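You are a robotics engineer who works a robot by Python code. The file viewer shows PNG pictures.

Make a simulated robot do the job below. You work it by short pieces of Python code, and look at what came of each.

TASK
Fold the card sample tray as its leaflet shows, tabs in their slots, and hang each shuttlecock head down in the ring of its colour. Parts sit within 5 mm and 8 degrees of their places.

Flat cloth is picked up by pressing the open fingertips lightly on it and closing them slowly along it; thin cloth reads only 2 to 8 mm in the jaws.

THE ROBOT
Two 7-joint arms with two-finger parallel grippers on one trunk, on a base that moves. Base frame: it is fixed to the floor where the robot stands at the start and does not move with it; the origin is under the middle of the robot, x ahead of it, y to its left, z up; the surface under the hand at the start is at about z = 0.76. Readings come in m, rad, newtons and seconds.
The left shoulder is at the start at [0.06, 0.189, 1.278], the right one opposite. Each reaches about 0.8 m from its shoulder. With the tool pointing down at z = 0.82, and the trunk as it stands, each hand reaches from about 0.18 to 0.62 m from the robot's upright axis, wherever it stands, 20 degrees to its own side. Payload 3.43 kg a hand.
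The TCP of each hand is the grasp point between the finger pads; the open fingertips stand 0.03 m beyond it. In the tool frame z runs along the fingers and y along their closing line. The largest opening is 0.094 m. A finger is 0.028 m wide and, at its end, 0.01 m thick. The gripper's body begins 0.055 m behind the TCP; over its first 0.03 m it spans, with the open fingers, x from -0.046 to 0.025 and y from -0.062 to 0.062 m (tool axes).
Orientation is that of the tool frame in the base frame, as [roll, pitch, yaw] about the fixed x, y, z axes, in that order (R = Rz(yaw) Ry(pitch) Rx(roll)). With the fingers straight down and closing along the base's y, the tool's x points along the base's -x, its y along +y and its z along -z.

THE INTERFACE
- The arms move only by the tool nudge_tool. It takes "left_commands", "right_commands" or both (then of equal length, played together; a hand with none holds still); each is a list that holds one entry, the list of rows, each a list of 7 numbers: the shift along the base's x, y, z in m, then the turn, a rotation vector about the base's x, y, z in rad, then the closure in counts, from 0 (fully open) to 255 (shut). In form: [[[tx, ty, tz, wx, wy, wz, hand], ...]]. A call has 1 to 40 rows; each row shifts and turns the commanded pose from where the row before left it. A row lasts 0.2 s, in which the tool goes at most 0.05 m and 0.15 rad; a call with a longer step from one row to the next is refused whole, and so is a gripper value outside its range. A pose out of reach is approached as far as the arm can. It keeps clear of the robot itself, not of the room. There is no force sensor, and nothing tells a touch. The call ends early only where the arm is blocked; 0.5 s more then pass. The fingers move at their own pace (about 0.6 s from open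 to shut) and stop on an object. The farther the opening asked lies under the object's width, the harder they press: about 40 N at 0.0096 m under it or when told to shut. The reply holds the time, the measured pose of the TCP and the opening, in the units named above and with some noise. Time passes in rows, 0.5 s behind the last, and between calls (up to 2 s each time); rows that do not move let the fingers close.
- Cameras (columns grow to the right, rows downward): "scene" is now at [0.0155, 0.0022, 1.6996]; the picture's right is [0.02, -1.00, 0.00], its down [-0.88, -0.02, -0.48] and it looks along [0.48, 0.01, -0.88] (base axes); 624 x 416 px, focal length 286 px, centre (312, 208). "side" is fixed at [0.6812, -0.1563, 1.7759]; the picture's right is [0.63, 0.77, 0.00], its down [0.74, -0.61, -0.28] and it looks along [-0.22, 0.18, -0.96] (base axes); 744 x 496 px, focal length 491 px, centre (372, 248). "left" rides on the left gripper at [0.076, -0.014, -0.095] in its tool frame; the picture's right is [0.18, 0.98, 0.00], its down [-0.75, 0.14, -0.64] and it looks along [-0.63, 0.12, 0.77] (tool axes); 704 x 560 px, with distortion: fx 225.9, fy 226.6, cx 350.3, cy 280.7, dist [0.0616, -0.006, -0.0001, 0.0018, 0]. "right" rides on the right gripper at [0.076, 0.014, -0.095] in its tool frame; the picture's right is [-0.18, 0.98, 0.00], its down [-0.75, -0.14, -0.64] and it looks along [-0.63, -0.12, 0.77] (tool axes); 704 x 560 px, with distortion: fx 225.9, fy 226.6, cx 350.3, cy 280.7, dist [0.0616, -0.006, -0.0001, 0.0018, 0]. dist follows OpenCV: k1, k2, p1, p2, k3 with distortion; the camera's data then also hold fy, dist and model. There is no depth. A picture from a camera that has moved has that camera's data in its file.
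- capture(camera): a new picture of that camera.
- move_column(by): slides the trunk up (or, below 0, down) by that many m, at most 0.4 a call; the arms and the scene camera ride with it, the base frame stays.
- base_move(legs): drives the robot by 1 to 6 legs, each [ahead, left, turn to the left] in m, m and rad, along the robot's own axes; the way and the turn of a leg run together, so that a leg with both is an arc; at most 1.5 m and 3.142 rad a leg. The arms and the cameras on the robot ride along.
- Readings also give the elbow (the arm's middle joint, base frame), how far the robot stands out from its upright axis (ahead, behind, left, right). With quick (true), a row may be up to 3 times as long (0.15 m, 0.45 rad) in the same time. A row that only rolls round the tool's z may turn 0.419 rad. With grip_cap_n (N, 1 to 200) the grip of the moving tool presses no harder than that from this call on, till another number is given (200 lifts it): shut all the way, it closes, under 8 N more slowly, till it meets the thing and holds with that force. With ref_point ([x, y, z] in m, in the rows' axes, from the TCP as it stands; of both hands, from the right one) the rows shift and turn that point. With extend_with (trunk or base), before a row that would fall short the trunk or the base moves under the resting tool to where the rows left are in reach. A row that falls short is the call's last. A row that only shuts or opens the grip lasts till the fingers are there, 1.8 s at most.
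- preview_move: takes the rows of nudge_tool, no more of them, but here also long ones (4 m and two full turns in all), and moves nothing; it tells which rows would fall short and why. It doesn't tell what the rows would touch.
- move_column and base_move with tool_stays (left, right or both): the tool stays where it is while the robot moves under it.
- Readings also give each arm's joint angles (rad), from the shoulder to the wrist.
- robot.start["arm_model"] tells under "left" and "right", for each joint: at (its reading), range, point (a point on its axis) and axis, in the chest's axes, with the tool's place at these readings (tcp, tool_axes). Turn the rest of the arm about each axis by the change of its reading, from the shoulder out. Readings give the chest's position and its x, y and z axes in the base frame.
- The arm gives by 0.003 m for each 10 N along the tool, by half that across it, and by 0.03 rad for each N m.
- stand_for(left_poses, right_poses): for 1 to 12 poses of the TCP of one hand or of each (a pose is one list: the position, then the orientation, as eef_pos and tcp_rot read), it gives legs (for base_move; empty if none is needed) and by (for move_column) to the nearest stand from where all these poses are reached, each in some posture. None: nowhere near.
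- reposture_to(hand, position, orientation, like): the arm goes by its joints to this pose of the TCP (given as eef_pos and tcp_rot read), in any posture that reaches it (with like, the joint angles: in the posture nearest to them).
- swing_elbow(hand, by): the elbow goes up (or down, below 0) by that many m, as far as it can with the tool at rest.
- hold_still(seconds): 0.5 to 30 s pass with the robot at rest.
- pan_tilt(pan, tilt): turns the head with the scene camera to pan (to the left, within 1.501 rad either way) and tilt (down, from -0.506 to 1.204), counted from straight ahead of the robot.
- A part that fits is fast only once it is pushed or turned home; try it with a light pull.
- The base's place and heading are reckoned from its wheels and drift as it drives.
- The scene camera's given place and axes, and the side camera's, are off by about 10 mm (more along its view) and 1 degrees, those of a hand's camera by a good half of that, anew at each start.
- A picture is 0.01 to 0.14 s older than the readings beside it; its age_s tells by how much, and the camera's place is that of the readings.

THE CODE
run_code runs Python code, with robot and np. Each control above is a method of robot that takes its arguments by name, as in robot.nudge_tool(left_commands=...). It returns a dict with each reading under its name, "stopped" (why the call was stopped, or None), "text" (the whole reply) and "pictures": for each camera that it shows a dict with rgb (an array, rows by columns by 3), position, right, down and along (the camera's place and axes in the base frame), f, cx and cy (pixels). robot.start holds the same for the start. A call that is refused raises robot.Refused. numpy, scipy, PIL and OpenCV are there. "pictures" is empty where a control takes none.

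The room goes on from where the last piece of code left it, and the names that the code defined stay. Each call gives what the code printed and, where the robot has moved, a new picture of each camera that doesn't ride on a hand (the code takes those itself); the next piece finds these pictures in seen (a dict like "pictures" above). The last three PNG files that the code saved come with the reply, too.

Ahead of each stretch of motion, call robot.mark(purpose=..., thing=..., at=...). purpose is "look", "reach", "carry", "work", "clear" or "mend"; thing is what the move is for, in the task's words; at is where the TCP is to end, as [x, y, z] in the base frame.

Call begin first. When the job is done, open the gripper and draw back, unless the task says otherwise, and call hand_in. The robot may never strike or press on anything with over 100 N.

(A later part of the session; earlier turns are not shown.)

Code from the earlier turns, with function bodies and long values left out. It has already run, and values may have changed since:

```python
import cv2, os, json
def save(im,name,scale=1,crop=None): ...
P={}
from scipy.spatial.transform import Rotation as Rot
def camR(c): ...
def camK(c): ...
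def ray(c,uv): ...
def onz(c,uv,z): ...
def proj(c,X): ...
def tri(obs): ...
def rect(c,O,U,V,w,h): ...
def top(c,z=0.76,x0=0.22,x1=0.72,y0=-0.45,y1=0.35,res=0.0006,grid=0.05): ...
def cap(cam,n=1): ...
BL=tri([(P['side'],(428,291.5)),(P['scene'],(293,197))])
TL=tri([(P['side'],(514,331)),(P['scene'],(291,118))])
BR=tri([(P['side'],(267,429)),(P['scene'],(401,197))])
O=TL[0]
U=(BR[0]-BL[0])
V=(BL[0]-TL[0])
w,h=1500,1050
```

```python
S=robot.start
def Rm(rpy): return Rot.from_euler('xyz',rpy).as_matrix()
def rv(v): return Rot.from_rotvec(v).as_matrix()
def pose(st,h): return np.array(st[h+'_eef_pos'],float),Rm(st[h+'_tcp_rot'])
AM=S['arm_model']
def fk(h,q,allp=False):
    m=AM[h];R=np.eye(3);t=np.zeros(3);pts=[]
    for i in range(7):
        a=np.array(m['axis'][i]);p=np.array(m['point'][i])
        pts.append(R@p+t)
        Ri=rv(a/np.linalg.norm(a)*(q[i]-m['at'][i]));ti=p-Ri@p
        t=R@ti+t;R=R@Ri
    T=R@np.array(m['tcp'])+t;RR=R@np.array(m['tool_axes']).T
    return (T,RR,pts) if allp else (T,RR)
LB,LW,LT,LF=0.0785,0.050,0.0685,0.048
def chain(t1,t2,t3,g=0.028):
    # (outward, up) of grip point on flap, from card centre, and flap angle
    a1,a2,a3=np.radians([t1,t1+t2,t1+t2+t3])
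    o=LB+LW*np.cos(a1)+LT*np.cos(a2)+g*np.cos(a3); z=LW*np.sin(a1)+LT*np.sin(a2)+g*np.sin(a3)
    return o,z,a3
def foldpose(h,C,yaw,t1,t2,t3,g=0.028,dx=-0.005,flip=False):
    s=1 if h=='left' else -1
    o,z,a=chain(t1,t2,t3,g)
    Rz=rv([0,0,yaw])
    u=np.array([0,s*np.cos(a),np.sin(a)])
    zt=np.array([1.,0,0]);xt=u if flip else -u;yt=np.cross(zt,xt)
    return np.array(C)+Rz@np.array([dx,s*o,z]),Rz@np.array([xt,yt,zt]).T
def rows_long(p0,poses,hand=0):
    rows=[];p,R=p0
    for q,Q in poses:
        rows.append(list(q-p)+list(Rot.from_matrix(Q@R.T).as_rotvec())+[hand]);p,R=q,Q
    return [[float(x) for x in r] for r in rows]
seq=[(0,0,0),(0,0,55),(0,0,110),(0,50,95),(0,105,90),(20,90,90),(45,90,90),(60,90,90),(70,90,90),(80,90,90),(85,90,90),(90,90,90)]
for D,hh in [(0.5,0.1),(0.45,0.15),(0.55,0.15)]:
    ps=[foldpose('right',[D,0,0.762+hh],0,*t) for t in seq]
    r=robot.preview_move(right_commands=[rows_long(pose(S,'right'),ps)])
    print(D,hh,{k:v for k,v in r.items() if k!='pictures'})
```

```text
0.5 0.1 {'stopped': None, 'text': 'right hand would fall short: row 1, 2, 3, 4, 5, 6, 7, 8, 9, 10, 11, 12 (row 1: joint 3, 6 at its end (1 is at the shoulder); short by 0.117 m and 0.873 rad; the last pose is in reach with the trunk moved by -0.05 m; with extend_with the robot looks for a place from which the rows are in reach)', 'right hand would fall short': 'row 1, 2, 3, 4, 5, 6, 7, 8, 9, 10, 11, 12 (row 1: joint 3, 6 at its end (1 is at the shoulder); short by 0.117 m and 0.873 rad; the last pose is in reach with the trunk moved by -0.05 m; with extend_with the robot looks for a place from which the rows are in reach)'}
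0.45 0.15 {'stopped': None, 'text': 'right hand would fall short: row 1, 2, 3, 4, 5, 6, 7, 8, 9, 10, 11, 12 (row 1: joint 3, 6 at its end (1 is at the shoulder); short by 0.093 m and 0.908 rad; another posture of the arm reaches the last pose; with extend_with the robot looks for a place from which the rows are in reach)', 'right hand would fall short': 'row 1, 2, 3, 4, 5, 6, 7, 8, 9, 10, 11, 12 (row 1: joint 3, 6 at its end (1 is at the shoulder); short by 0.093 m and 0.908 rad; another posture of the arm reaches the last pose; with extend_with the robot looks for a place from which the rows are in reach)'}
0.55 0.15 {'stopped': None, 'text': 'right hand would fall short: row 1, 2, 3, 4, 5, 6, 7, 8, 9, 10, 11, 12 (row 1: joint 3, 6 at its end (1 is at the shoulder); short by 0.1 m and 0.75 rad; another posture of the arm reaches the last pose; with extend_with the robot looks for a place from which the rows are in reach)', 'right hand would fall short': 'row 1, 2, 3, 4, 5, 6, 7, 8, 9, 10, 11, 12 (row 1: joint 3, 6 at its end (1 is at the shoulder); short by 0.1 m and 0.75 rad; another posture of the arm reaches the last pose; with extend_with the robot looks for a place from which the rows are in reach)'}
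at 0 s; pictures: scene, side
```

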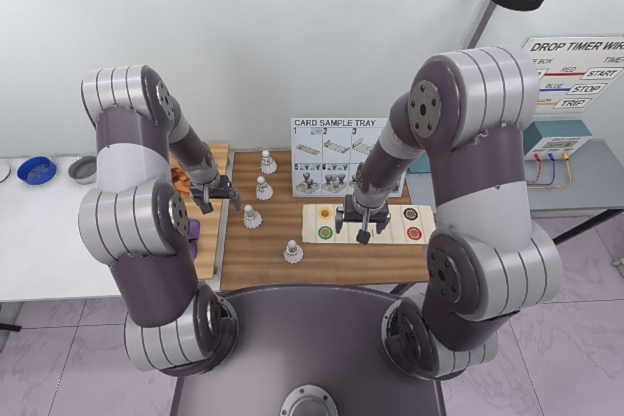

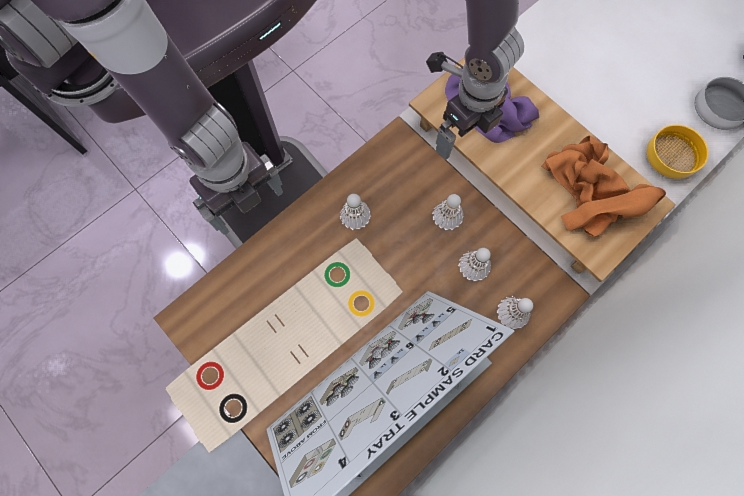

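```python
from scipy.optimize import least_squares
RNG={h:np.array(AM[h]['range']) for h in AM}
def ik(h,p,R,q0,w=1e-3,margin=0.02,qref=None):
    lo,hi=RNG[h][:,0]+margin,RNG[h][:,1]-margin
    qr=np.array(q0 if qref is None else qref)
    def f(q):
        T,Q=fk(h,q); return np.r_[T-p,0.3*Rot.from_matrix(Q@R.T).as_rotvec(),w*(q-qr)]
    s=least_squares(f,np.clip(q0,lo+1e-6,hi-1e-6),bounds=(lo,hi))
    return s.x,np.linalg.norm(s.fun[:3]),np.linalg.norm(s.fun[3:6])/0.3
np.set_printoptions(precision=3,suppress=True,linewidth=170)
for D,hh in [(0.5,0.15),(0.5,0.25),(0.45,0.25),(0.55,0.3)]:
    q=np.array([0,1.2,0.1,1.5,0,-1.5,1.5]);print(D,hh)
    for t in seq:
        p,R=foldpose('right',[D,0,0.762+hh-1.2775],0,*t)
        q,e1,e2=ik('right',p,R,q); print('  ',t,q,round(e1,3),round(e2,3))
    ps=[(np.array([D+0.05,-0.2,0.85+hh]),rv([0,-0.8,0])@pose(S,'right')[1])]+[foldpose('right',[D,0,0.762+hh],0,*t) for t in seq]
    r=robot.preview_move(right_commands=[rows_long(pose(S,'right'),ps)])
    print(r['text'])
```

```text
0.5 0.15
   (0, 0, 0) [ 0.153  1.604  0.37   1.504 -0.162 -1.902  1.517] 0.0 0.0
   (0, 0, 55) [ 0.102  1.516  0.403  1.584 -0.109 -1.928  0.572] 0.0 0.0
   (0, 0, 110) [-0.008  1.504  0.408  1.598  0.009 -1.937 -0.346] 0.0 0.0
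   (0, 50, 95) [-0.17   1.363  0.414  1.746  0.183 -1.945 -0.893] 0.0 0.0
   (0, 105, 90) [-0.428  1.416  0.344  1.699  0.447 -1.858 -1.697] 0.0 0.0
   (20, 90, 90) [-0.456  1.375  0.34   1.738  0.476 -1.848 -1.78 ] 0.0 0.0
   (45, 90, 90) [-0.555  1.417  0.293  1.694  0.571 -1.792 -2.216] 0.0 0.0
   (60, 90, 90) [-0.602  1.466  0.258  1.65   0.615 -1.76  -2.485] 0.0 0.0
   (70, 90, 90) [-0.627  1.504  0.237  1.613  0.637 -1.741 -2.667] 0.0 0.0
   (80, 90, 90) [-0.646  1.547  0.216  1.572  0.655 -1.723 -2.85 ] 0.0 0.0
   (85, 90, 90) [-0.653  1.571  0.205  1.551  0.661 -1.716 -2.942] 0.0 0.0
   (90, 90, 90) [-0.663  1.794 -0.214  1.782  0.674 -1.74  -2.982] 0.005 0.023
right hand would fall short: row 1, 2, 3, 4, 5, 6, 7, 8, 9, 10, 11, 12, 13 (row 1: joint 3 at its end (1 is at the shoulder); short by 0.076 m and 0.262 rad; another posture of the arm reaches the last pose; with extend_with the robot looks for a place from which the rows are in reach)
0.5 0.25
   (0, 0, 0) [ 0.153  1.25   0.436  1.842 -0.165 -1.951  1.508] 0.0 0.0
   (0, 0, 55) [ 0.102  1.166  0.454  1.909 -0.11  -1.954  0.569] 0.0 0.0
   (0, 0, 110) [-0.008  1.154  0.456  1.922  0.009 -1.959 -0.346] 0.0 0.0
   (0, 50, 95) [-0.17   1.021  0.429  2.049  0.181 -1.921 -0.898] 0.0 0.0
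   (0, 105, 90) [-0.428  1.079  0.361  2.003  0.445 -1.843 -1.705] 0.0 0.0
   (20, 90, 90) [-0.456  1.04   0.347  2.033  0.472 -1.819 -1.795] 0.0 0.0
   (45, 90, 90) [-0.555  1.086  0.303  1.991  0.568 -1.771 -2.229] 0.0 0.0
   (60, 90, 90) [-0.602  1.132  0.278  1.95   0.613 -1.749 -2.493] 0.0 0.0
   (70, 90, 90) [-0.627  1.17   0.263  1.918  0.637 -1.738 -2.669] 0.0 0.0
   (80, 90, 90) [-0.646  1.211  0.248  1.884  0.655 -1.73  -2.845] 0.0 0.0
   (85, 90, 90) [-0.653  1.233  0.241  1.867  0.662 -1.727 -2.933] 0.0 0.0
   (90, 90, 90) [-0.661  1.488 -0.212  2.104  0.675 -1.757 -2.982] 0.003 0.013
every row is in reach
0.45 0.25
   (0, 0, 0) [ 0.194  0.986  0.981  1.601 -0.212 -1.987  1.483] 0.0 0.0
   (0, 0, 55) [ 0.13   0.881  1.012  1.669 -0.142 -1.986  0.553] 0.0 0.0
   (0, 0, 110) [-0.01   0.856  1.033  1.67   0.011 -1.987 -0.345] 0.0 0.0
   (0, 50, 95) [-0.215  0.712  0.986  1.834  0.232 -1.949 -0.873] 0.0 0.0
   (0, 105, 90) [-0.527  0.802  0.874  1.807  0.553 -1.863 -1.656] 0.0 0.0
   (20, 90, 90) [-0.559  0.762  0.853  1.847  0.582 -1.839 -1.746] 0.0 0.0
   (45, 90, 90) [-0.669  0.827  0.781  1.818  0.689 -1.791 -2.178] 0.0 0.0
   (60, 90, 90) [-0.719  0.887  0.739  1.784  0.737 -1.769 -2.44 ] 0.0 0.0
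   (70, 90, 90) [-0.745  0.933  0.712  1.756  0.762 -1.759 -2.615] 0.0 0.0
   (80, 90, 90) [-0.765  0.984  0.686  1.727  0.781 -1.752 -2.789] 0.0 0.0
   (85, 90, 90) [-0.773  1.012  0.671  1.714  0.789 -1.751 -2.875] 0.0 0.0
   (90, 90, 90) [-0.779  1.038  0.659  1.699  0.795 -1.749 -2.961] 0.0 0.0
right hand would fall short: row 1, 2, 3, 4, 5, 6, 7, 8, 9, 10, 11, 12, 13 (row 1: joint 2 at its end (1 is at the shoulder); short by 0.061 m and 0.262 rad; another posture of the arm reaches the last pose; with extend_with the robot looks for a place from which the rows are in reach)
0.55 0.3
   (0, 0, 0) [ 0.126  1.106  0.345  1.89  -0.128 -1.767  1.545] 0.0 0.0
   (0, 0, 55) [ 0.084  1.027  0.349  1.95  -0.085 -1.753  0.595] 0.0 0.0
   (0, 0, 110) [-0.007  1.016  0.349  1.961  0.007 -1.754 -0.348] 0.0 0.0
   (0, 50, 95) [-0.14   0.889  0.314  2.064  0.141 -1.693 -0.943] 0.0 0.0
   (0, 105, 90) [-0.359  0.95   0.266  2.013  0.36  -1.651 -1.802] 0.0 0.0
   (20, 90, 90) [-0.383  0.914  0.252  2.035  0.384 -1.624 -1.898] 0.0 0.0
   (45, 90, 90) [-0.472  0.961  0.221  1.991  0.472 -1.597 -2.342] 0.0 0.0
   (60, 90, 90) [-0.514  1.007  0.205  1.952  0.514 -1.589 -2.608] 0.0 0.0
   (70, 90, 90) [-0.537  1.044  0.195  1.922  0.537 -1.586 -2.783] 0.0 0.0
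   (80, 90, 90) [-0.555  1.083  0.187  1.891  0.555 -1.586 -2.957] 0.0 0.0
   (85, 90, 90) [-0.561  1.314 -0.214  2.112  0.558 -1.633 -2.982] 0.006 0.036
   (90, 90, 90) [-0.572  1.344 -0.216  2.13   0.57  -1.677 -2.982] 0.018 0.098
right hand would fall short: row 13 (row 13: joint 7 at its end (1 is at the shoulder); short by 0.007 m and 0.105 rad; another posture of the arm reaches the last pose; with extend_with the robot looks for a place from which the rows are in reach)
at 0 s; pictures: scene, side
```

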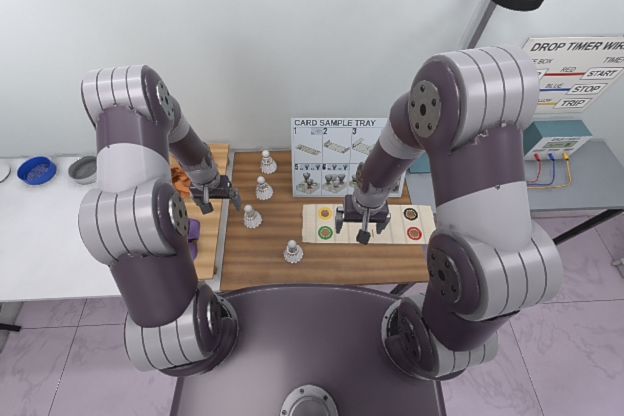

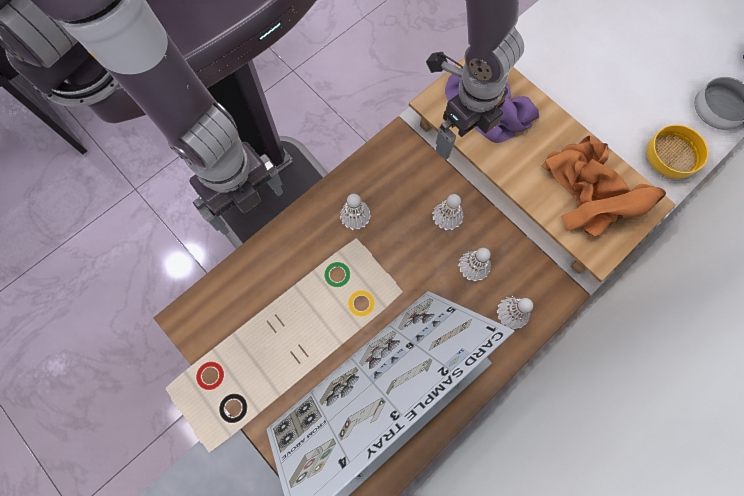

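```python
def toolcam(h):
    s=-1 if h=='left' else 1
    # nominal hand-eye from start data
    p,R=pose(S,h); c=P[h]
    return R.T@(c['position']-p), R.T@camR(c)
for h in ['left','right']: print(h,*toolcam(h))
def draw(c,pts_list,scale,crop,col=(255,0,0)):
    x0,y0,x1,y1=crop
    a=cv2.resize(np.asarray(c['rgb'])[y0:y1,x0:x1],None,fx=scale,fy=scale,interpolation=cv2.INTER_CUBIC).copy()
    for pts in pts_list:
        uv=(proj(c,pts)-[x0,y0]+0.5)*scale-0.5
        for i in range(len(uv)-1):
            if abs(uv[i:i+2]).max()<5e3: cv2.line(a,tuple(np.round(uv[i]).astype(int)),tuple(np.round(uv[i+1]).astype(int)),col,1,cv2.LINE_AA)
    return a
for h in ['left','right']:
    p,R=pose(S,h);L=[]
    for s in (-1,1):
        L.append(np.array([[0.014,s*0.047,-0.03],[0.014,s*0.047,0.03],[-0.014,s*0.047,0.03],[-0.014,s*0.047,-0.03]])@R.T+p)
        L.append(np.array([[0.014,s*0.047,0.03],[0.014,s*0.057,0.03],[0.014,s*0.057,0.0]])@R.T+p)
    a=draw(P[h],L,3,(90,190,590,400)); a=(255*(a/255.)**0.65).astype(np.uint8)
    save(a,h+'.png')
r=robot.capture(camera='left');print(r.keys(),r['text'])
print(np.array([robot.capture(camera='left')['pictures']['left']['position'] for i in range(6)])*1000)
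```

```text
left [ 0.076 -0.012 -0.096] [[ 0.183 -0.753 -0.632]
 [ 0.983  0.141  0.118]
 [ 0.    -0.643  0.766]]
right [ 0.075  0.014 -0.096] [[-0.185 -0.754 -0.63 ]
 [ 0.983 -0.143 -0.118]
 [-0.001 -0.641  0.768]]
dict_keys(['stopped', 'text', 'taken', 'pictures']) taken
[[ 354.2  257.7 1085.3]
 [ 354.2  257.7 1085.3]
 [ 354.2  257.7 1085.3]
 [ 354.2  257.7 1085.3]
 [ 354.2  257.7 1085.3]
 [ 354.2  257.7 1085.3]]
at 0 s; pictures: left.png, right.png
```

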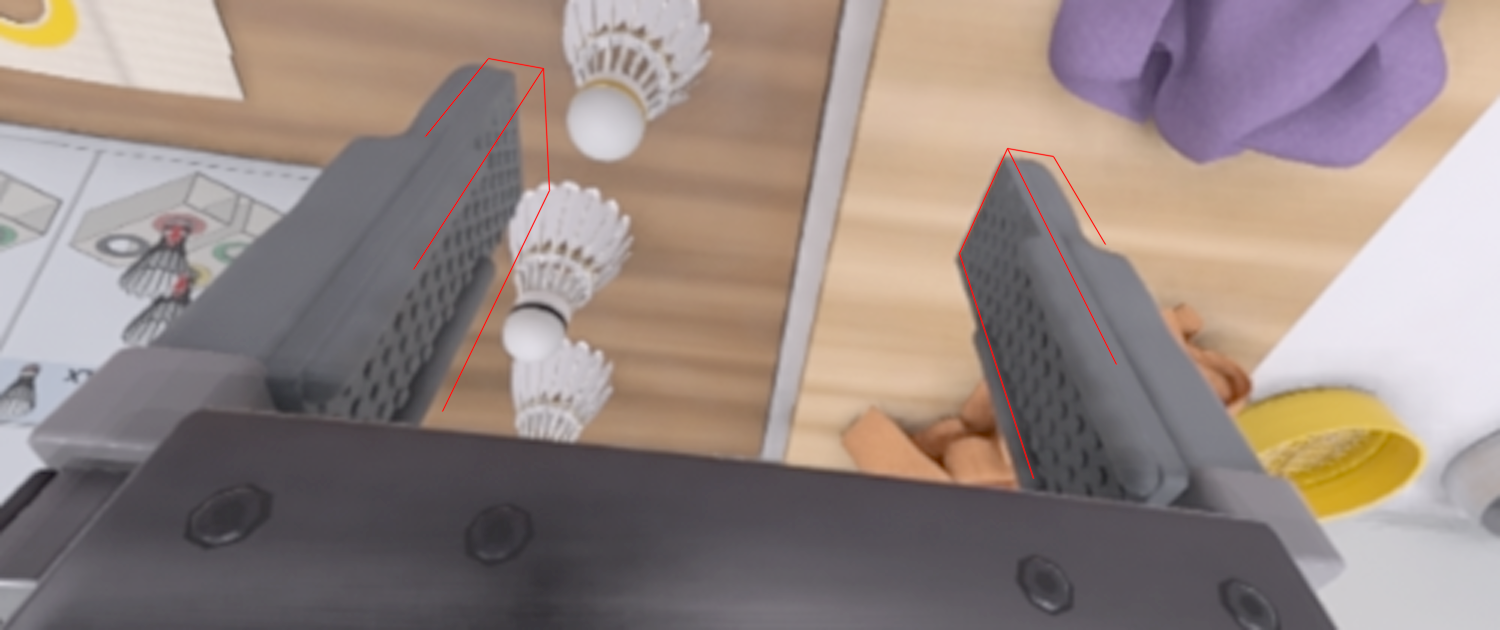

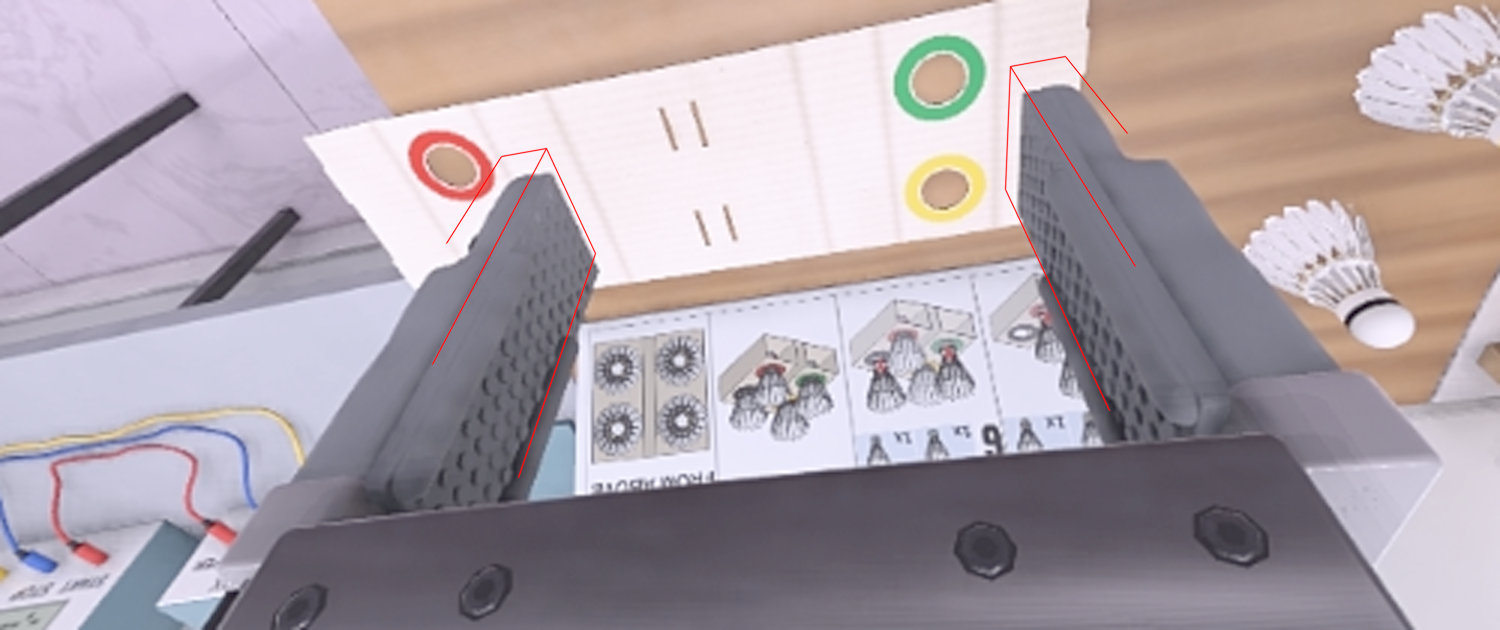

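```python
ims=[top(P[c],z=0.0,x0=-1.0,x1=1.0,y0=-1.4,y1=0.6,res=0.003,grid=0.2) for c in ['side','scene','right']]
save(np.hstack(ims[:2]),'a.png'); save(ims[2],'b.png'); save(P['side'],'c.png',4,(0,0,330,260))
```

```text
at 0 s; pictures: a.png, b.png, c.png
```

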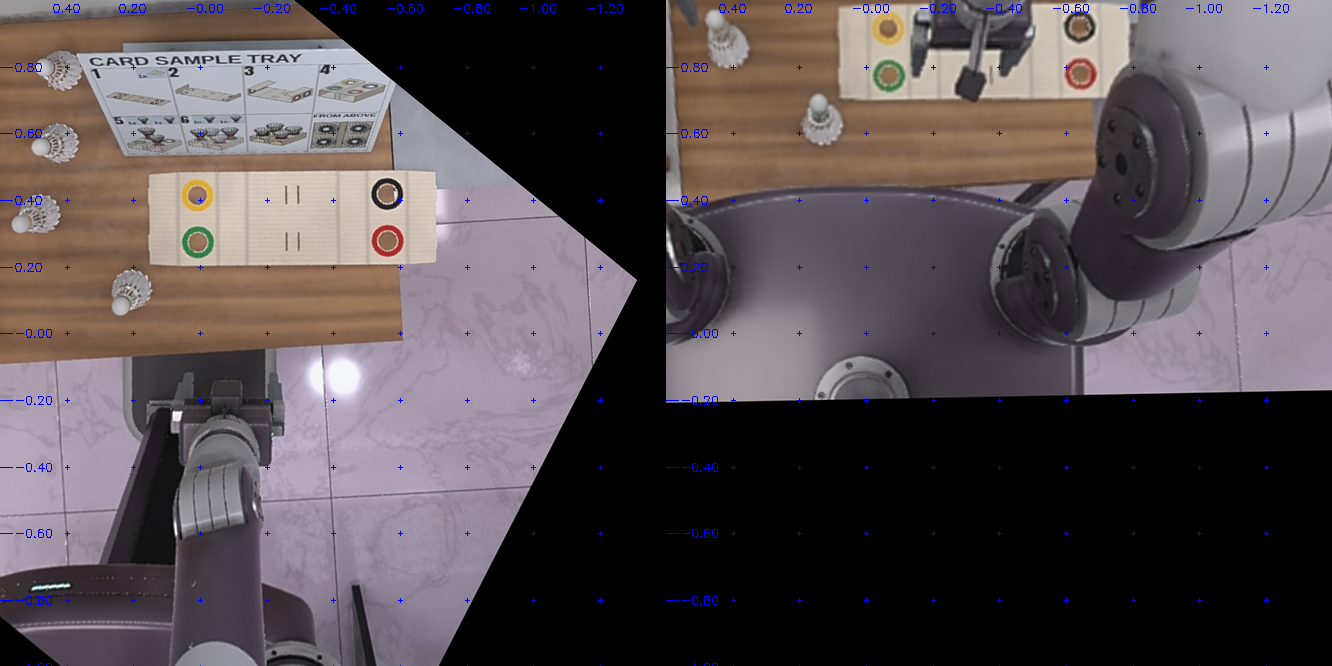

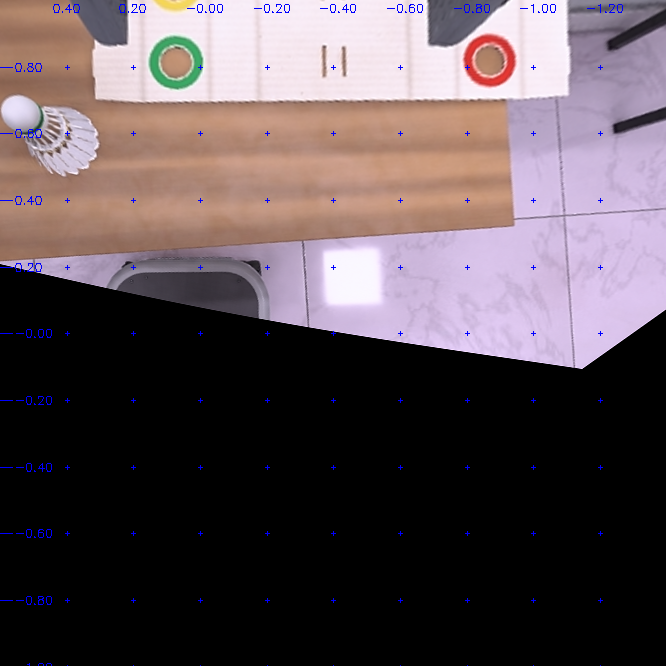

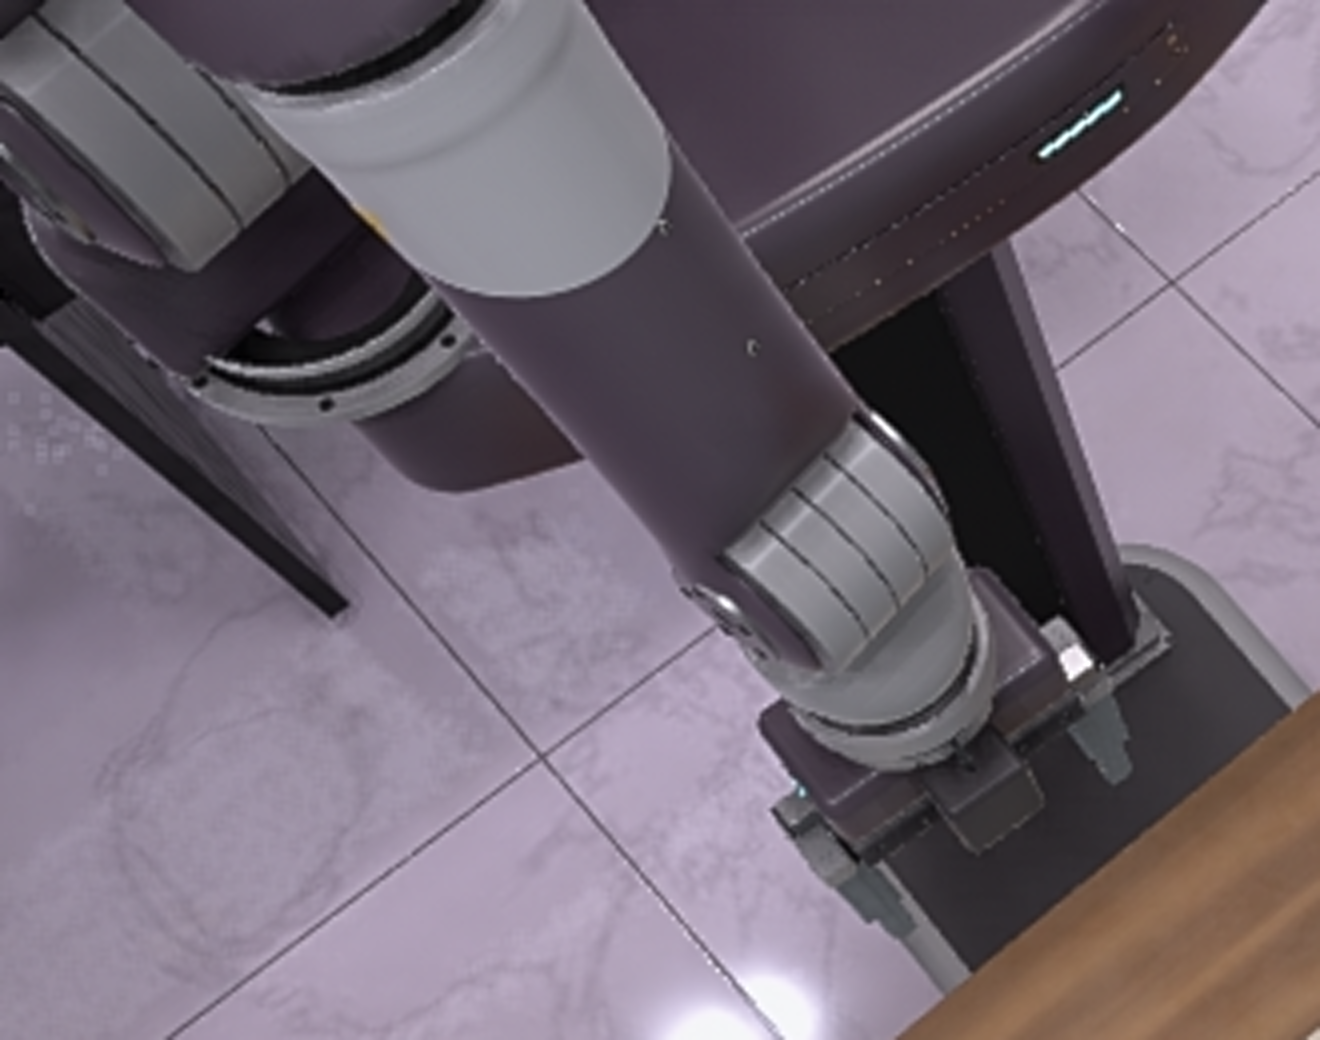

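```python
from scipy.spatial.transform import Slerp
DOWN=np.diag([-1.,1,-1])
CMD={'left':[np.array([0.430,0.2705,0.990]),DOWN.copy(),0],'right':[np.array([0.3283,-0.121,1.0643]),DOWN.copy(),0]}
ST=S; LOG=[]
def interp(poses,n=None,v=0.04,w=0.12,ease=True,round_=0):
    # poses: list of (p,R,grip); returns n samples along the polyline, eased
    ps=np.array([p[0] for p in poses]);Rs=Rot.from_matrix([p[1] for p in poses]);gs=np.array([p[2] for p in poses],float)
    d=np.maximum(np.linalg.norm(np.diff(ps,axis=0),axis=1)/v,(Rs[1:]*Rs[:-1].inv()).magnitude()/w)+1e-6
    s=np.r_[0,np.cumsum(d)];L=s[-1]
    if n is None: n=int(np.ceil(L))+(2 if ease and L>1.5 else 0); n=max(n,1)
    if ease and n>=4:
        vel=np.ones(n);vel[0]=vel[-1]=0.35;vel[1]=vel[-2]=0.75
    else: vel=np.ones(n)
    t=np.cumsum(vel)/vel.sum()*L;t[-1]=L
    P_=np.c_[[np.interp(t,s,ps[:,k]) for k in range(3)]].T
    for it in range(round_):
        Q=np.r_[ps[:1],P_];P_[:-1]=0.25*Q[:-2]+0.5*Q[1:-1]+0.25*Q[2:]
    RR=Slerp(s,Rs)(np.clip(t,0,L)).as_matrix();G=np.interp(t,s,gs)
    return [(P_[i],RR[i],G[i]) for i in range(n)]
def mkrows(h,samples):
    p,R,g=CMD[h];rows=[]
    for q,Q,gg in samples:
        rows.append([float(x) for x in list(q-p)+list(Rot.from_matrix(Q@R.T).as_rotvec())]+[int(round(gg))]);p,R=q,Q
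    return rows
def report(r):
    print('t',r.get('t'),'stopped',r['stopped'])
    for h in ['left','right']:
        p,R=pose(r,h)
        print(h,'pos',np.round(p*1000,1),'err mm',np.round((p-CMD[h][0])*1000,1),'rot err deg',np.round(np.degrees(Rot.from_matrix(R@CMD[h][1].T).as_rotvec()),1),'open',r[h+'_opening'],'q',np.array(r[h+'_joint angles']))
    print('chest',r['chest position'],'base',r['robot x, y, heading'])
def play(left=None,right=None,preview=False,quiet=False,**kw):
    global ST
    sm={'left':left,'right':right};sm={h:list(s) for h,s in sm.items() if s is not None}
    n=max(len(s) for s in sm.values())
    for h in sm: sm[h]+= [sm[h][-1]]*(n-len(sm[h]))
    args={h+'_commands':[mkrows(h,s)] for h,s in sm.items()}
    pv=robot.preview_move(**args)
    if preview or 'every row is in reach' not in pv['text']:
        print('PREVIEW',n,pv['text'])
        if preview or not kw.pop('force',False): return None
    kw.pop('force',None)
    r=robot.nudge_tool(**args,**kw);ST=r
    for h in sm: CMD[h]=[np.array(sm[h][-1][0]),np.array(sm[h][-1][1]),sm[h][-1][2]]
    LOG.append(r)
    if not quiet or r['stopped']: report(r)
    if r['stopped']: print(r['text'])
    return r
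def path(h,*wps,**kw):
    ps=[tuple(CMD[h])]
    for w in wps:
        w=list(w)
        ps.append((np.array(w[0],float),ps[-1][1] if len(w)<2 or w[1] is None else w[1],ps[-1][2] if len(w)<3 else w[2]))
    return interp(ps,**kw)
SH={}
def shot(name,cams=('side','scene','left','right'),n=3):
    SH[name]={c:cap(c,n) for c in cams}; SH[name]['st']=ST; SH[name]['cmd']={h:list(CMD[h]) for h in CMD}
    return SH[name]
SH['s0']=dict(P);SH['s0']['st']=S;SH['s0']['cmd']={h:list(CMD[h]) for h in CMD}
robot.mark(purpose='reach',thing='card sample tray (flat card)',at=[0.49,-0.21,0.79])
r=play(right=path('right',([0.47,-0.205,0.90],)))
s=shot('s1'); save(s['right'],'r.png',1.8)
print(r.keys(), s['right']['position'])
```

```text
t 2.7 stopped None
left pos [429.9 269.5 989.9] err mm [-0.1 -1.  -0.1] rot err deg [0.  0.1 0. ] open 0.0941 q [ 0.218  0.7    0.384  1.738  0.002  0.319 -0.22 ]
right pos [ 468.4 -204.5  901. ] err mm [-1.6  0.5  1. ] rot err deg [-0.   0.1  0. ] open 0.0939 q [ 0.04   0.993  0.414  1.438 -0.002  0.295 -0.038]
chest [0.0034, -0.0001, 1.2779] base [0.0011, 0.0011, 0.0]
dict_keys(['stopped', 'text', 't', 'left_eef_pos', 'left_tcp_rot', 'left_opening', 'left_joint angles', 'left_elbow', 'right_eef_pos', 'right_tcp_rot', 'right_opening', 'right_joint angles', 'right_elbow', "right joints allow a turn about the tool's z of", 'trunk travel left (down, up)', 'robot x, y, heading', 'stands out', 'chest position', 'chest axes', 'head pan, tilt', 'pictures']) [ 0.394 -0.191  0.997]
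at 3 s; pictures: scene, side, r.png
```

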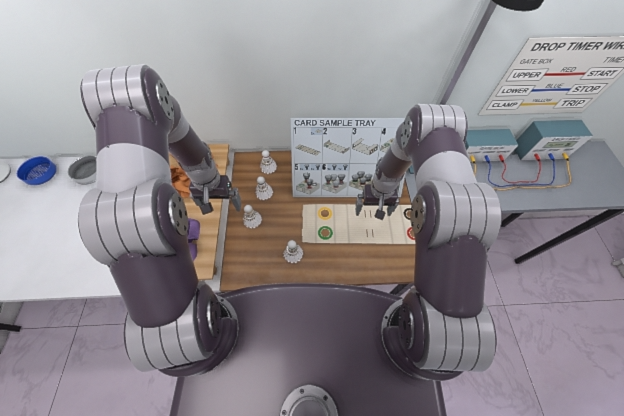

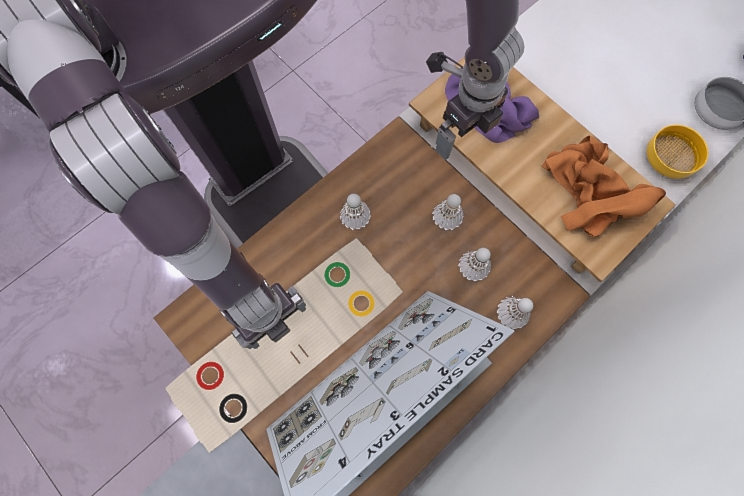

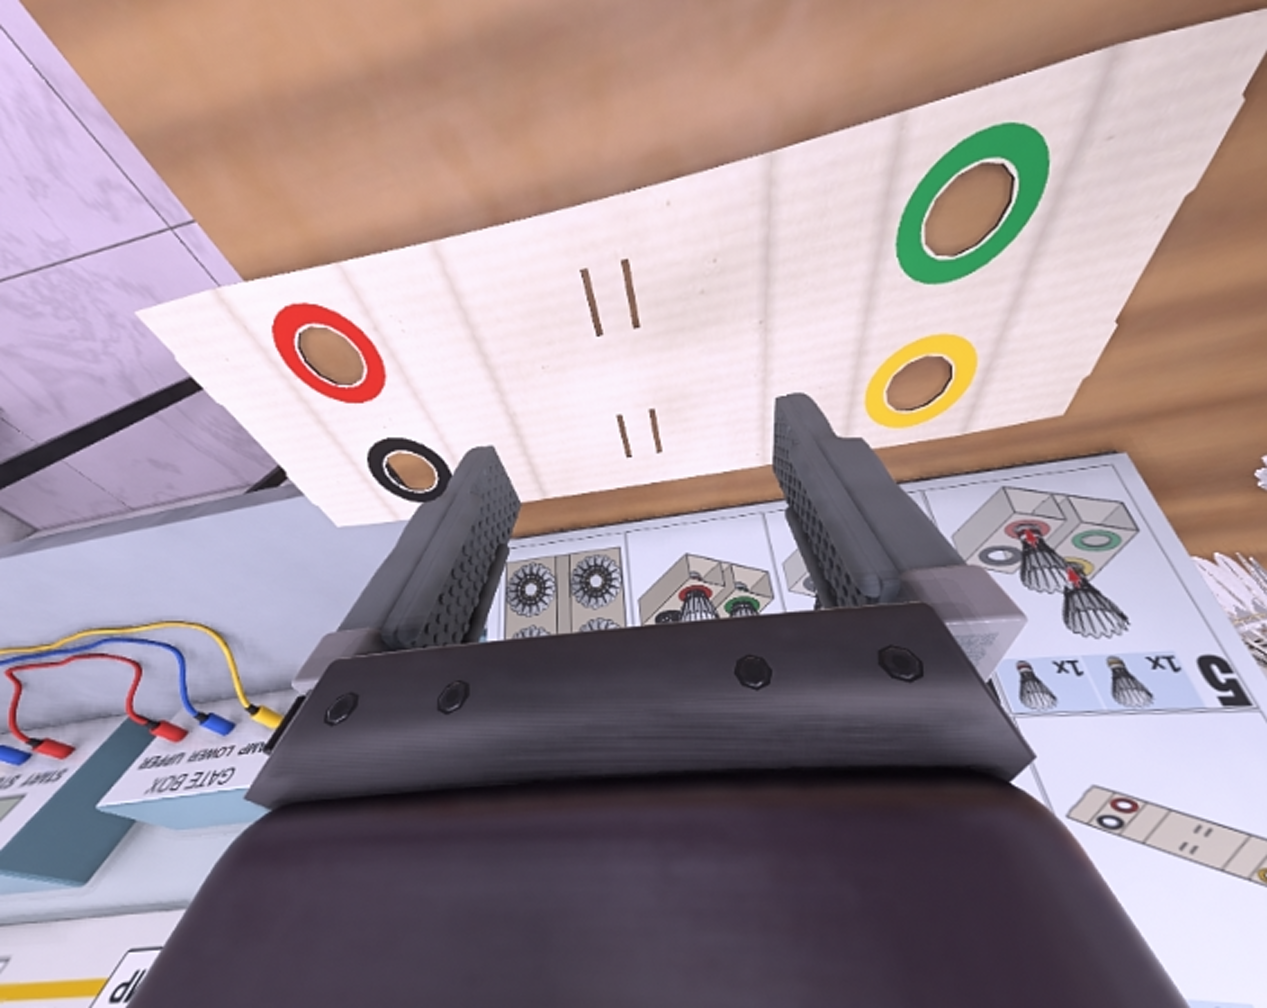

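```python
def mount(h):
    s=-1 if h=='left' else 1
    al=np.array([-0.6307,-s*0.1176,0.7671]);al/=np.linalg.norm(al)
    rt=np.array([-s*0.1835,0.983,0]);rt-=al*(rt@al);rt/=np.linalg.norm(rt)
    return np.array([0.076,s*0.0142,-0.095]),np.array([rt,np.cross(al,rt),al]).T
def camtcp(c,h):
    t,M=mount(h);U,_,Vt=np.linalg.svd(camR(c));R=U@Vt@M.T
    return np.array(c['position'])-R@t,R
for k in ['s0','s1']:
    for h in ['left','right']:
        p,R=camtcp(SH[k][h],h);print(k,h,p*1000,np.degrees(Rot.from_matrix(R@DOWN.T).as_rotvec()))
def feats(c,cx,cy,yaw,z,show=None):
    # ring and slot centres of the flat card, found in a rectified picture; returns pixel coords
    res=0.0004;W,H=1500,600
    U=rv([0,0,yaw])@np.array([0,-res,0]);V=rv([0,0,yaw])@np.array([-res,0,0]);O=np.array([cx,cy,z])-U*W/2-V*H/2
    a=rect(c,O,U,V,W,H);hsv=cv2.cvtColor(a,cv2.COLOR_RGB2HSV).astype(int);Hh,Ss,Vv=hsv[...,0],hsv[...,1],hsv[...,2]
    g=cv2.cvtColor(a,cv2.COLOR_RGB2GRAY).astype(np.float32);out={};vis=a.copy()
    masks={'yellow':(Hh>=19)&(Hh<=32)&(Ss>110)&(Vv>140),'green':(Hh>55)&(Hh<90)&(Ss>80),'red':((Hh<5)|(Hh>172))&(Ss>130),'black':(Vv<75)&(Vv>3)}
    exp={'yellow':(0.04,0.163),'green':(-0.04,0.163),'red':(-0.04,-0.163),'black':(0.04,-0.163)}
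    offs=[]
    yy,xx=np.mgrid[-90:91,-90:91];rr=np.hypot(xx,yy)*res;ker=((rr>0.018)&(rr<0.027)).astype(np.float32);ker/=ker.sum()
    for n,m in masks.items():
        sc=cv2.filter2D(m.astype(np.float32),-1,ker-((rr<0.014)|((rr>0.029)&(rr<0.033)))/((rr<0.014)|((rr>0.029)&(rr<0.033))).sum())
        j0,i0=int(W/2-exp[n][1]/res),int(H/2-exp[n][0]/res);sub=sc[max(i0-90,0):i0+90,j0-90:j0+90]
        i,j=np.unravel_index(sub.argmax(),sub.shape)
        if sub.max()<0.4: continue
        ctr=np.array([j+j0-90,i+max(i0-90,0)],float);pts=[]
        ch=a[...,2].astype(np.float32)
        for th in np.linspace(0,2*np.pi,72,endpoint=False):
            d=np.array([np.cos(th),np.sin(th)]);r_=np.arange(0.0225/res,0.0335/res,0.5)
            q=(ctr+r_[:,None]*d).astype(np.float32);pr=cv2.remap(ch,q[None,:,0],q[None,:,1],cv2.INTER_LINEAR)[0]
            lo,hi=pr[:6].mean(),pr[-10:].mean()
            if hi-lo<45 or hi<120: continue
            k=np.argmax(pr>(lo+hi)/2)
            if k>0: pts.append(ctr+d*(r_[k-1]+0.5*((lo+hi)/2-pr[k-1])/(pr[k]-pr[k-1])))
        if len(pts)<45: continue
        pts=np.array(pts);s=least_squares(lambda v:np.hypot(*(pts-v[:2]).T)-v[2],[*ctr,68],loss='soft_l1')
        out[n]=s.x[:2];offs.append(s.x[:2]-[j0,i0]);cv2.circle(vis,tuple(np.round(s.x[:2]).astype(int)),int(s.x[2]),(255,0,255),1)
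    if offs:
        off=np.mean(offs,0)
        for n,(ex,ey) in {'sNL':(-0.04,0.0105),'sNR':(-0.04,-0.0105),'sFL':(0.04,0.0105),'sFR':(0.04,-0.0105)}.items():
            ctr=np.array([W/2-ey/res,H/2-ex/res])+off;ok=True
            for it in range(3):
                j0,i0=np.round(ctr).astype(int);sub=g[i0-58:i0+59,j0-22:j0+23];bg=np.median(sub);w=np.clip(bg-sub-0.3*(bg-sub.min()),0,None);w=np.minimum(w,0.35*w.max())
                if bg<140 or (w>0).mean()>0.25 or bg-sub.min()<20: ok=False;break
                ii,jj=np.mgrid[-58:59,-22:23];ctr=np.array([j0+(w*jj).sum()/w.sum(),i0+(w*ii).sum()/w.sum()])
            if ok and 18<np.sqrt((w*ii*ii).sum()/w.sum())<27: out[n]=ctr;cv2.drawMarker(vis,tuple(np.round(ctr).astype(int)),(255,0,255),0,14,1)
    return {n:proj(c,O+U*v[0]+V*v[1])[0] for n,v in out.items()},vis
FE={};vs=[]
for k,cn in [('s0','side'),('s0','scene'),('s1','scene'),('s0','left'),('s0','right'),('s1','right')]:
    FE[k,cn],v=feats(SH[k][cn],0.487,-0.215,0,0.762);vs.append(v);print(k,cn,list(FE[k,cn]))
save(np.vstack([np.hstack(vs[i:i+2]) for i in (0,2,4)]),'a.png',0.55); save(vs[-1],'b.png')
```

```text
s0 left [430.196 272.003 990.312] [ 0.039 -0.002  0.028]
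s0 right [ 328.746 -121.038 1064.483] [ 0.041  0.081 -0.08 ]
s1 left [430.195 271.687 990.529] [0.03  0.059 0.029]
s1 right [ 470.264 -204.873  901.517] [-0.026  0.067 -0.099]
s0 side ['yellow', 'green', 'red', 'black', 'sNL', 'sNR', 'sFL', 'sFR']
s0 scene ['yellow', 'red', 'black']
s1 scene ['yellow', 'green', 'sNL', 'sNR', 'sFL', 'sFR']
s0 left ['yellow', 'green']
s0 right ['yellow', 'green', 'red', 'sNL', 'sNR', 'sFL', 'sFR']
s1 right ['yellow', 'green', 'red', 'black', 'sNL', 'sNR', 'sFL', 'sFR']
at 3 s; pictures: a.png, b.png
```

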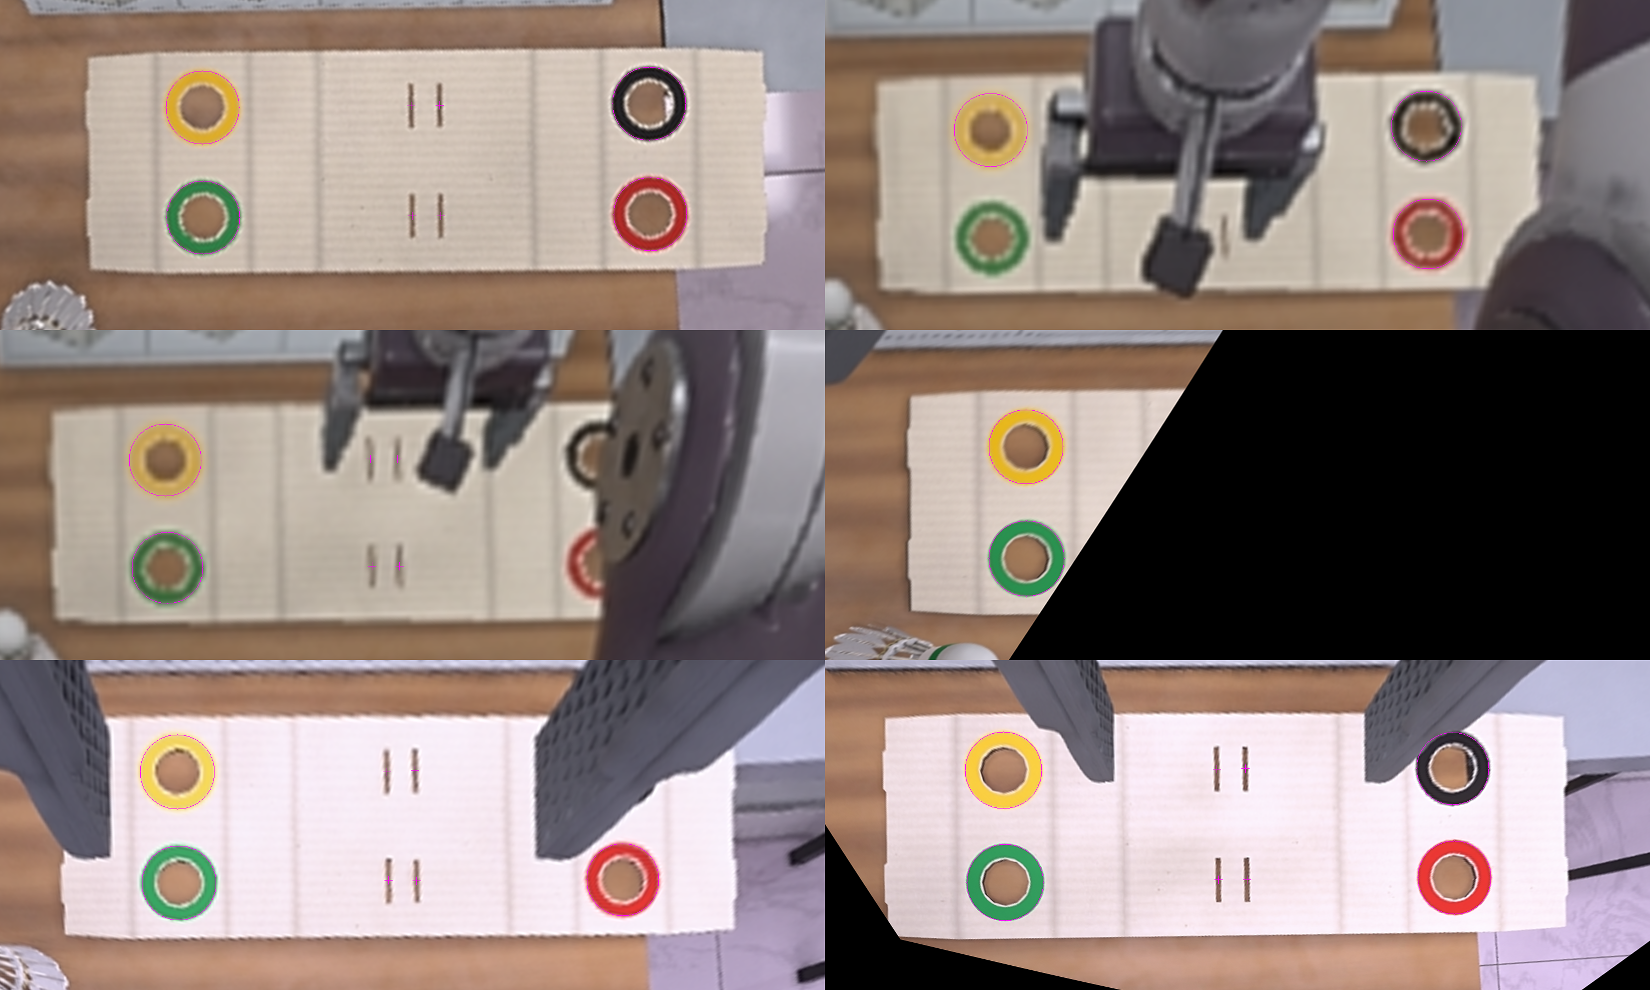

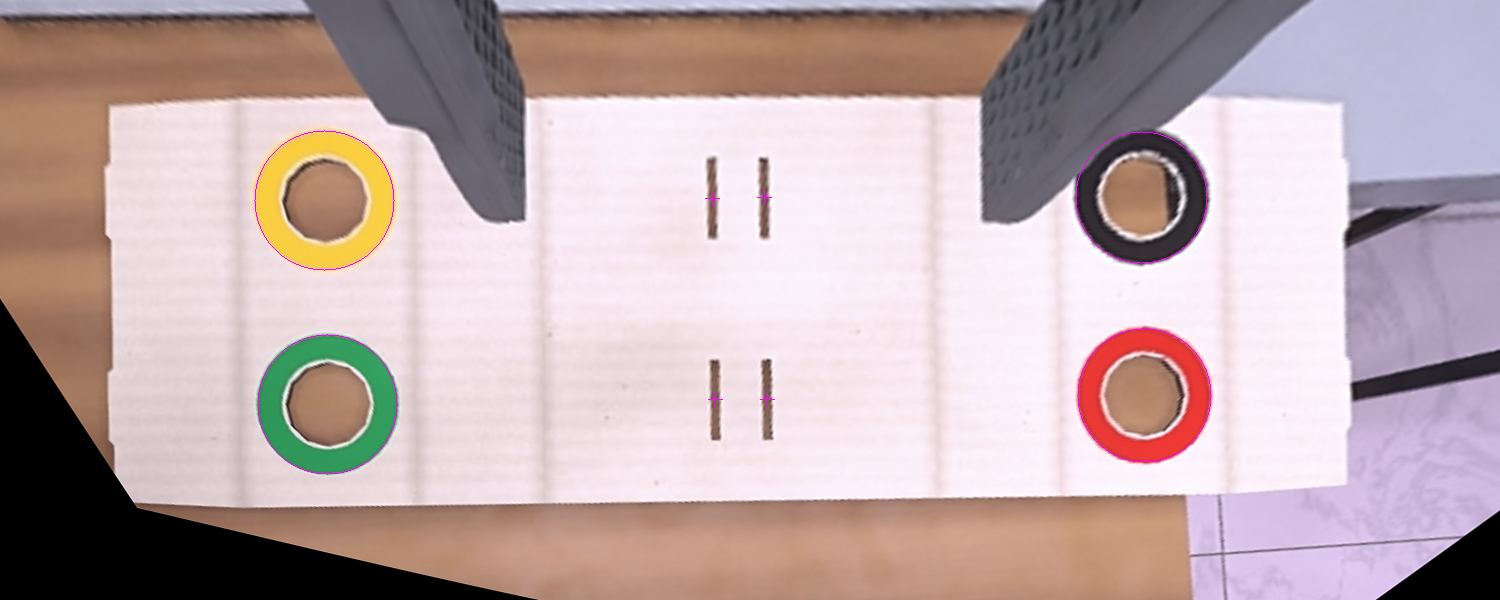

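```python
def z3(p): return (np.array(p,float)+0.5)/3-0.5+[90,190]
FING={'left':dict(tip=[z3(p) for p in [(515,70),(522,188),(1003,158),(958,256)]],scr=[z3(p) for p in [(229,516),(498,533),(1044,584),(1250,605)]]),
      'right':dict(tip=[z3(p) for p in [(553,175),(598,268),(1023,92),(1019,205)]],scr=[z3(p) for p in [(299,609),(485,590),(985,549),(1231,536)]])}
CAL={c:np.zeros(6) for c in ['side','scene','left','right']}
def corr(c,d):
    U,_,Vt=np.linalg.svd(camR(c));R=U@Vt
    o=dict(c);o['position']=np.array(c['position'])+R@d[:3];R2=R@rv(d[3:]);o['right'],o['down'],o['along']=R2.T
    return o
def C(k,cn): return corr(SH[k][cn],CAL[cn])
def toolc(h,d):
    t,M=mount(h);c={k:P[h][k] for k in ['f','fy','cx','cy','dist']};c['position']=t;c['right'],c['down'],c['along']=M.T
    return corr(c,d)
def cardpts(dm):
    ry,rx,sy=dm
    return {'yellow':(rx,ry),'green':(-rx,ry),'red':(-rx,-ry),'black':(rx,-ry),'sNL':(-rx,sy),'sNR':(-rx,-sy),'sFL':(rx,sy),'sFR':(rx,-sy)}
def BA(groups,init,extra=None,verbose=True):
    # groups: shot -> card pose id ; odometry frame change handled by ids for 'side'
    cams=['side','scene','left','right'];ids=sorted(set(groups.values()));keys=[k for k in FE if k in groups]
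    hk=[k for k in keys if k[1] in('left','right')]
    def unpack(x):
        cal={c:x[6*i:6*i+6] for i,c in enumerate(cams)};dm=x[24:27];z=x[27];fg=x[28:34];o=34
        cp={g:x[o+3*i:o+3*i+3] for i,g in enumerate(ids)};o+=3*len(ids)
        nz={k:x[o+6*i:o+6*i+6] for i,k in enumerate(hk)}
        return cal,dm,z,fg,cp,nz
    def f(x,det=False):
        cal,dm,z,fg,cp,nz=unpack(x);res=[];cpts=cardpts(dm);D={}
        for k in keys:
            c=corr(SH[k[0]][k[1]],cal[k[1]]+nz.get(k,0));g=cp[groups[k]];names=list(FE[k])
            X=np.array([[*cpts[n],0] for n in names])@rv([0,0,g[2]]).T+[g[0],g[1],z]
            e=proj(c,X)-np.array([FE[k][n] for n in names]);D[k]=e;res.append(e.ravel()/0.25)
        for h in FING:
            c=toolc(h,cal[h]);w,zt=fg[:2]
            e=proj(c,[[w,-0.047,zt],[-w,-0.047,zt],[w,0.047,zt],[-w,0.047,zt]])-FING[h]['tip'];res.append(e.ravel()/1.0);D[h,'tip']=e
            e=proj(c,[[fg[2],-fg[3],fg[5]],[fg[2],-fg[4],fg[5]],[fg[2],fg[4],fg[5]],[fg[2],fg[3],fg[5]]])-FING[h]['scr'];res.append(e.ravel()/0.5);D[h,'scr']=e
        for c in cams: res.append(cal[c]/(np.array([.007,.007,.012,.012,.012,.012])*(0.55 if c in FING else 1)))
        for k in hk: res.append(nz[k]/np.array([.0005]*3+[.001]*3))
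        res.append([(fg[0]-0.013)/0.002,(fg[1]-0.0295)/0.001,(fg[2]-0.023)/0.004,(z-0.762)/0.006])
        if extra: res.append(extra(cal,dm,z,cp))
        return D if det else np.concatenate(res)
    x0=np.r_[np.concatenate([CAL[c] for c in cams]),0.163,0.04,0.0105,0.762,0.013,0.0295,0.023,0.04,0.022,-0.05,np.concatenate([init[g] for g in ids]),np.zeros(6*len(hk))]
    s=least_squares(f,x0,x_scale=0.001,loss='soft_l1',f_scale=2);cal,dm,z,fg,cp,nz=unpack(s.x)
    sd=np.sqrt(np.diag(np.linalg.inv(s.jac.T@s.jac)));scal,sdm,sz,_,scp,_=unpack(sd)
    if verbose:
        for c in cams: print(c,np.round(cal[c][:3]*1000,1),np.round(np.degrees(cal[c][3:]),2),'+-',np.round(scal[c][:3]*1000,1))
        print('dims',dm*1000,'z',round(z,4),'+-',round(sz,4),'finger',fg*1000)
        for g in ids: print(g,cp[g][:2]*1000,np.degrees(cp[g][2]),'+-',scp[g][:2]*1000)
        print({k:round(float(np.sqrt((e**2).mean())),2) for k,e in f(s.x,True).items()})
    CAL.update(cal);return dm,z,cp
del FE['s1','scene']['sFR']
GR={k:'A' for k in FE}
dm,ZC,cp=BA(GR,{'A':[0.487,-0.215,0]})
```

```text
side [ 0.7 -2.6  3.4] [ 0.37  0.27 -0.05] +- [5.6 5.9 3.4]
scene [  1.4  -2.8 -12.6] [ 0.35  0.73 -0.05] +- [5.8 6.  4.2]
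left [ 4.  -0.7  6.7] [-0.18  0.26  0.09] +- [0.3 0.8 1. ]
right [ 1.3 -3.4  2.6] [-0.19 -0.97 -0.38] +- [0.4 0.7 1. ]
dims [162.467  40.018  10.326] z 0.7593 +- 0.0014 finger [ 12.719  29.197  23.494  38.468  21.107 -63.208]
A [ 485.9   -213.801] 0.5127139702946415 +- [0.861 0.649]
{('s0', 'side'): 0.07, ('s0', 'scene'): 0.04, ('s1', 'scene'): 0.04, ('s0', 'left'): 0.1, ('s0', 'right'): 0.11, ('s1', 'right'): 0.07, ('left', 'tip'): 0.48, ('left', 'scr'): 0.31, ('right', 'tip'): 0.48, ('right', 'scr'): 0.13}
at 3 s; pictures: none, as the robot has not moved
```

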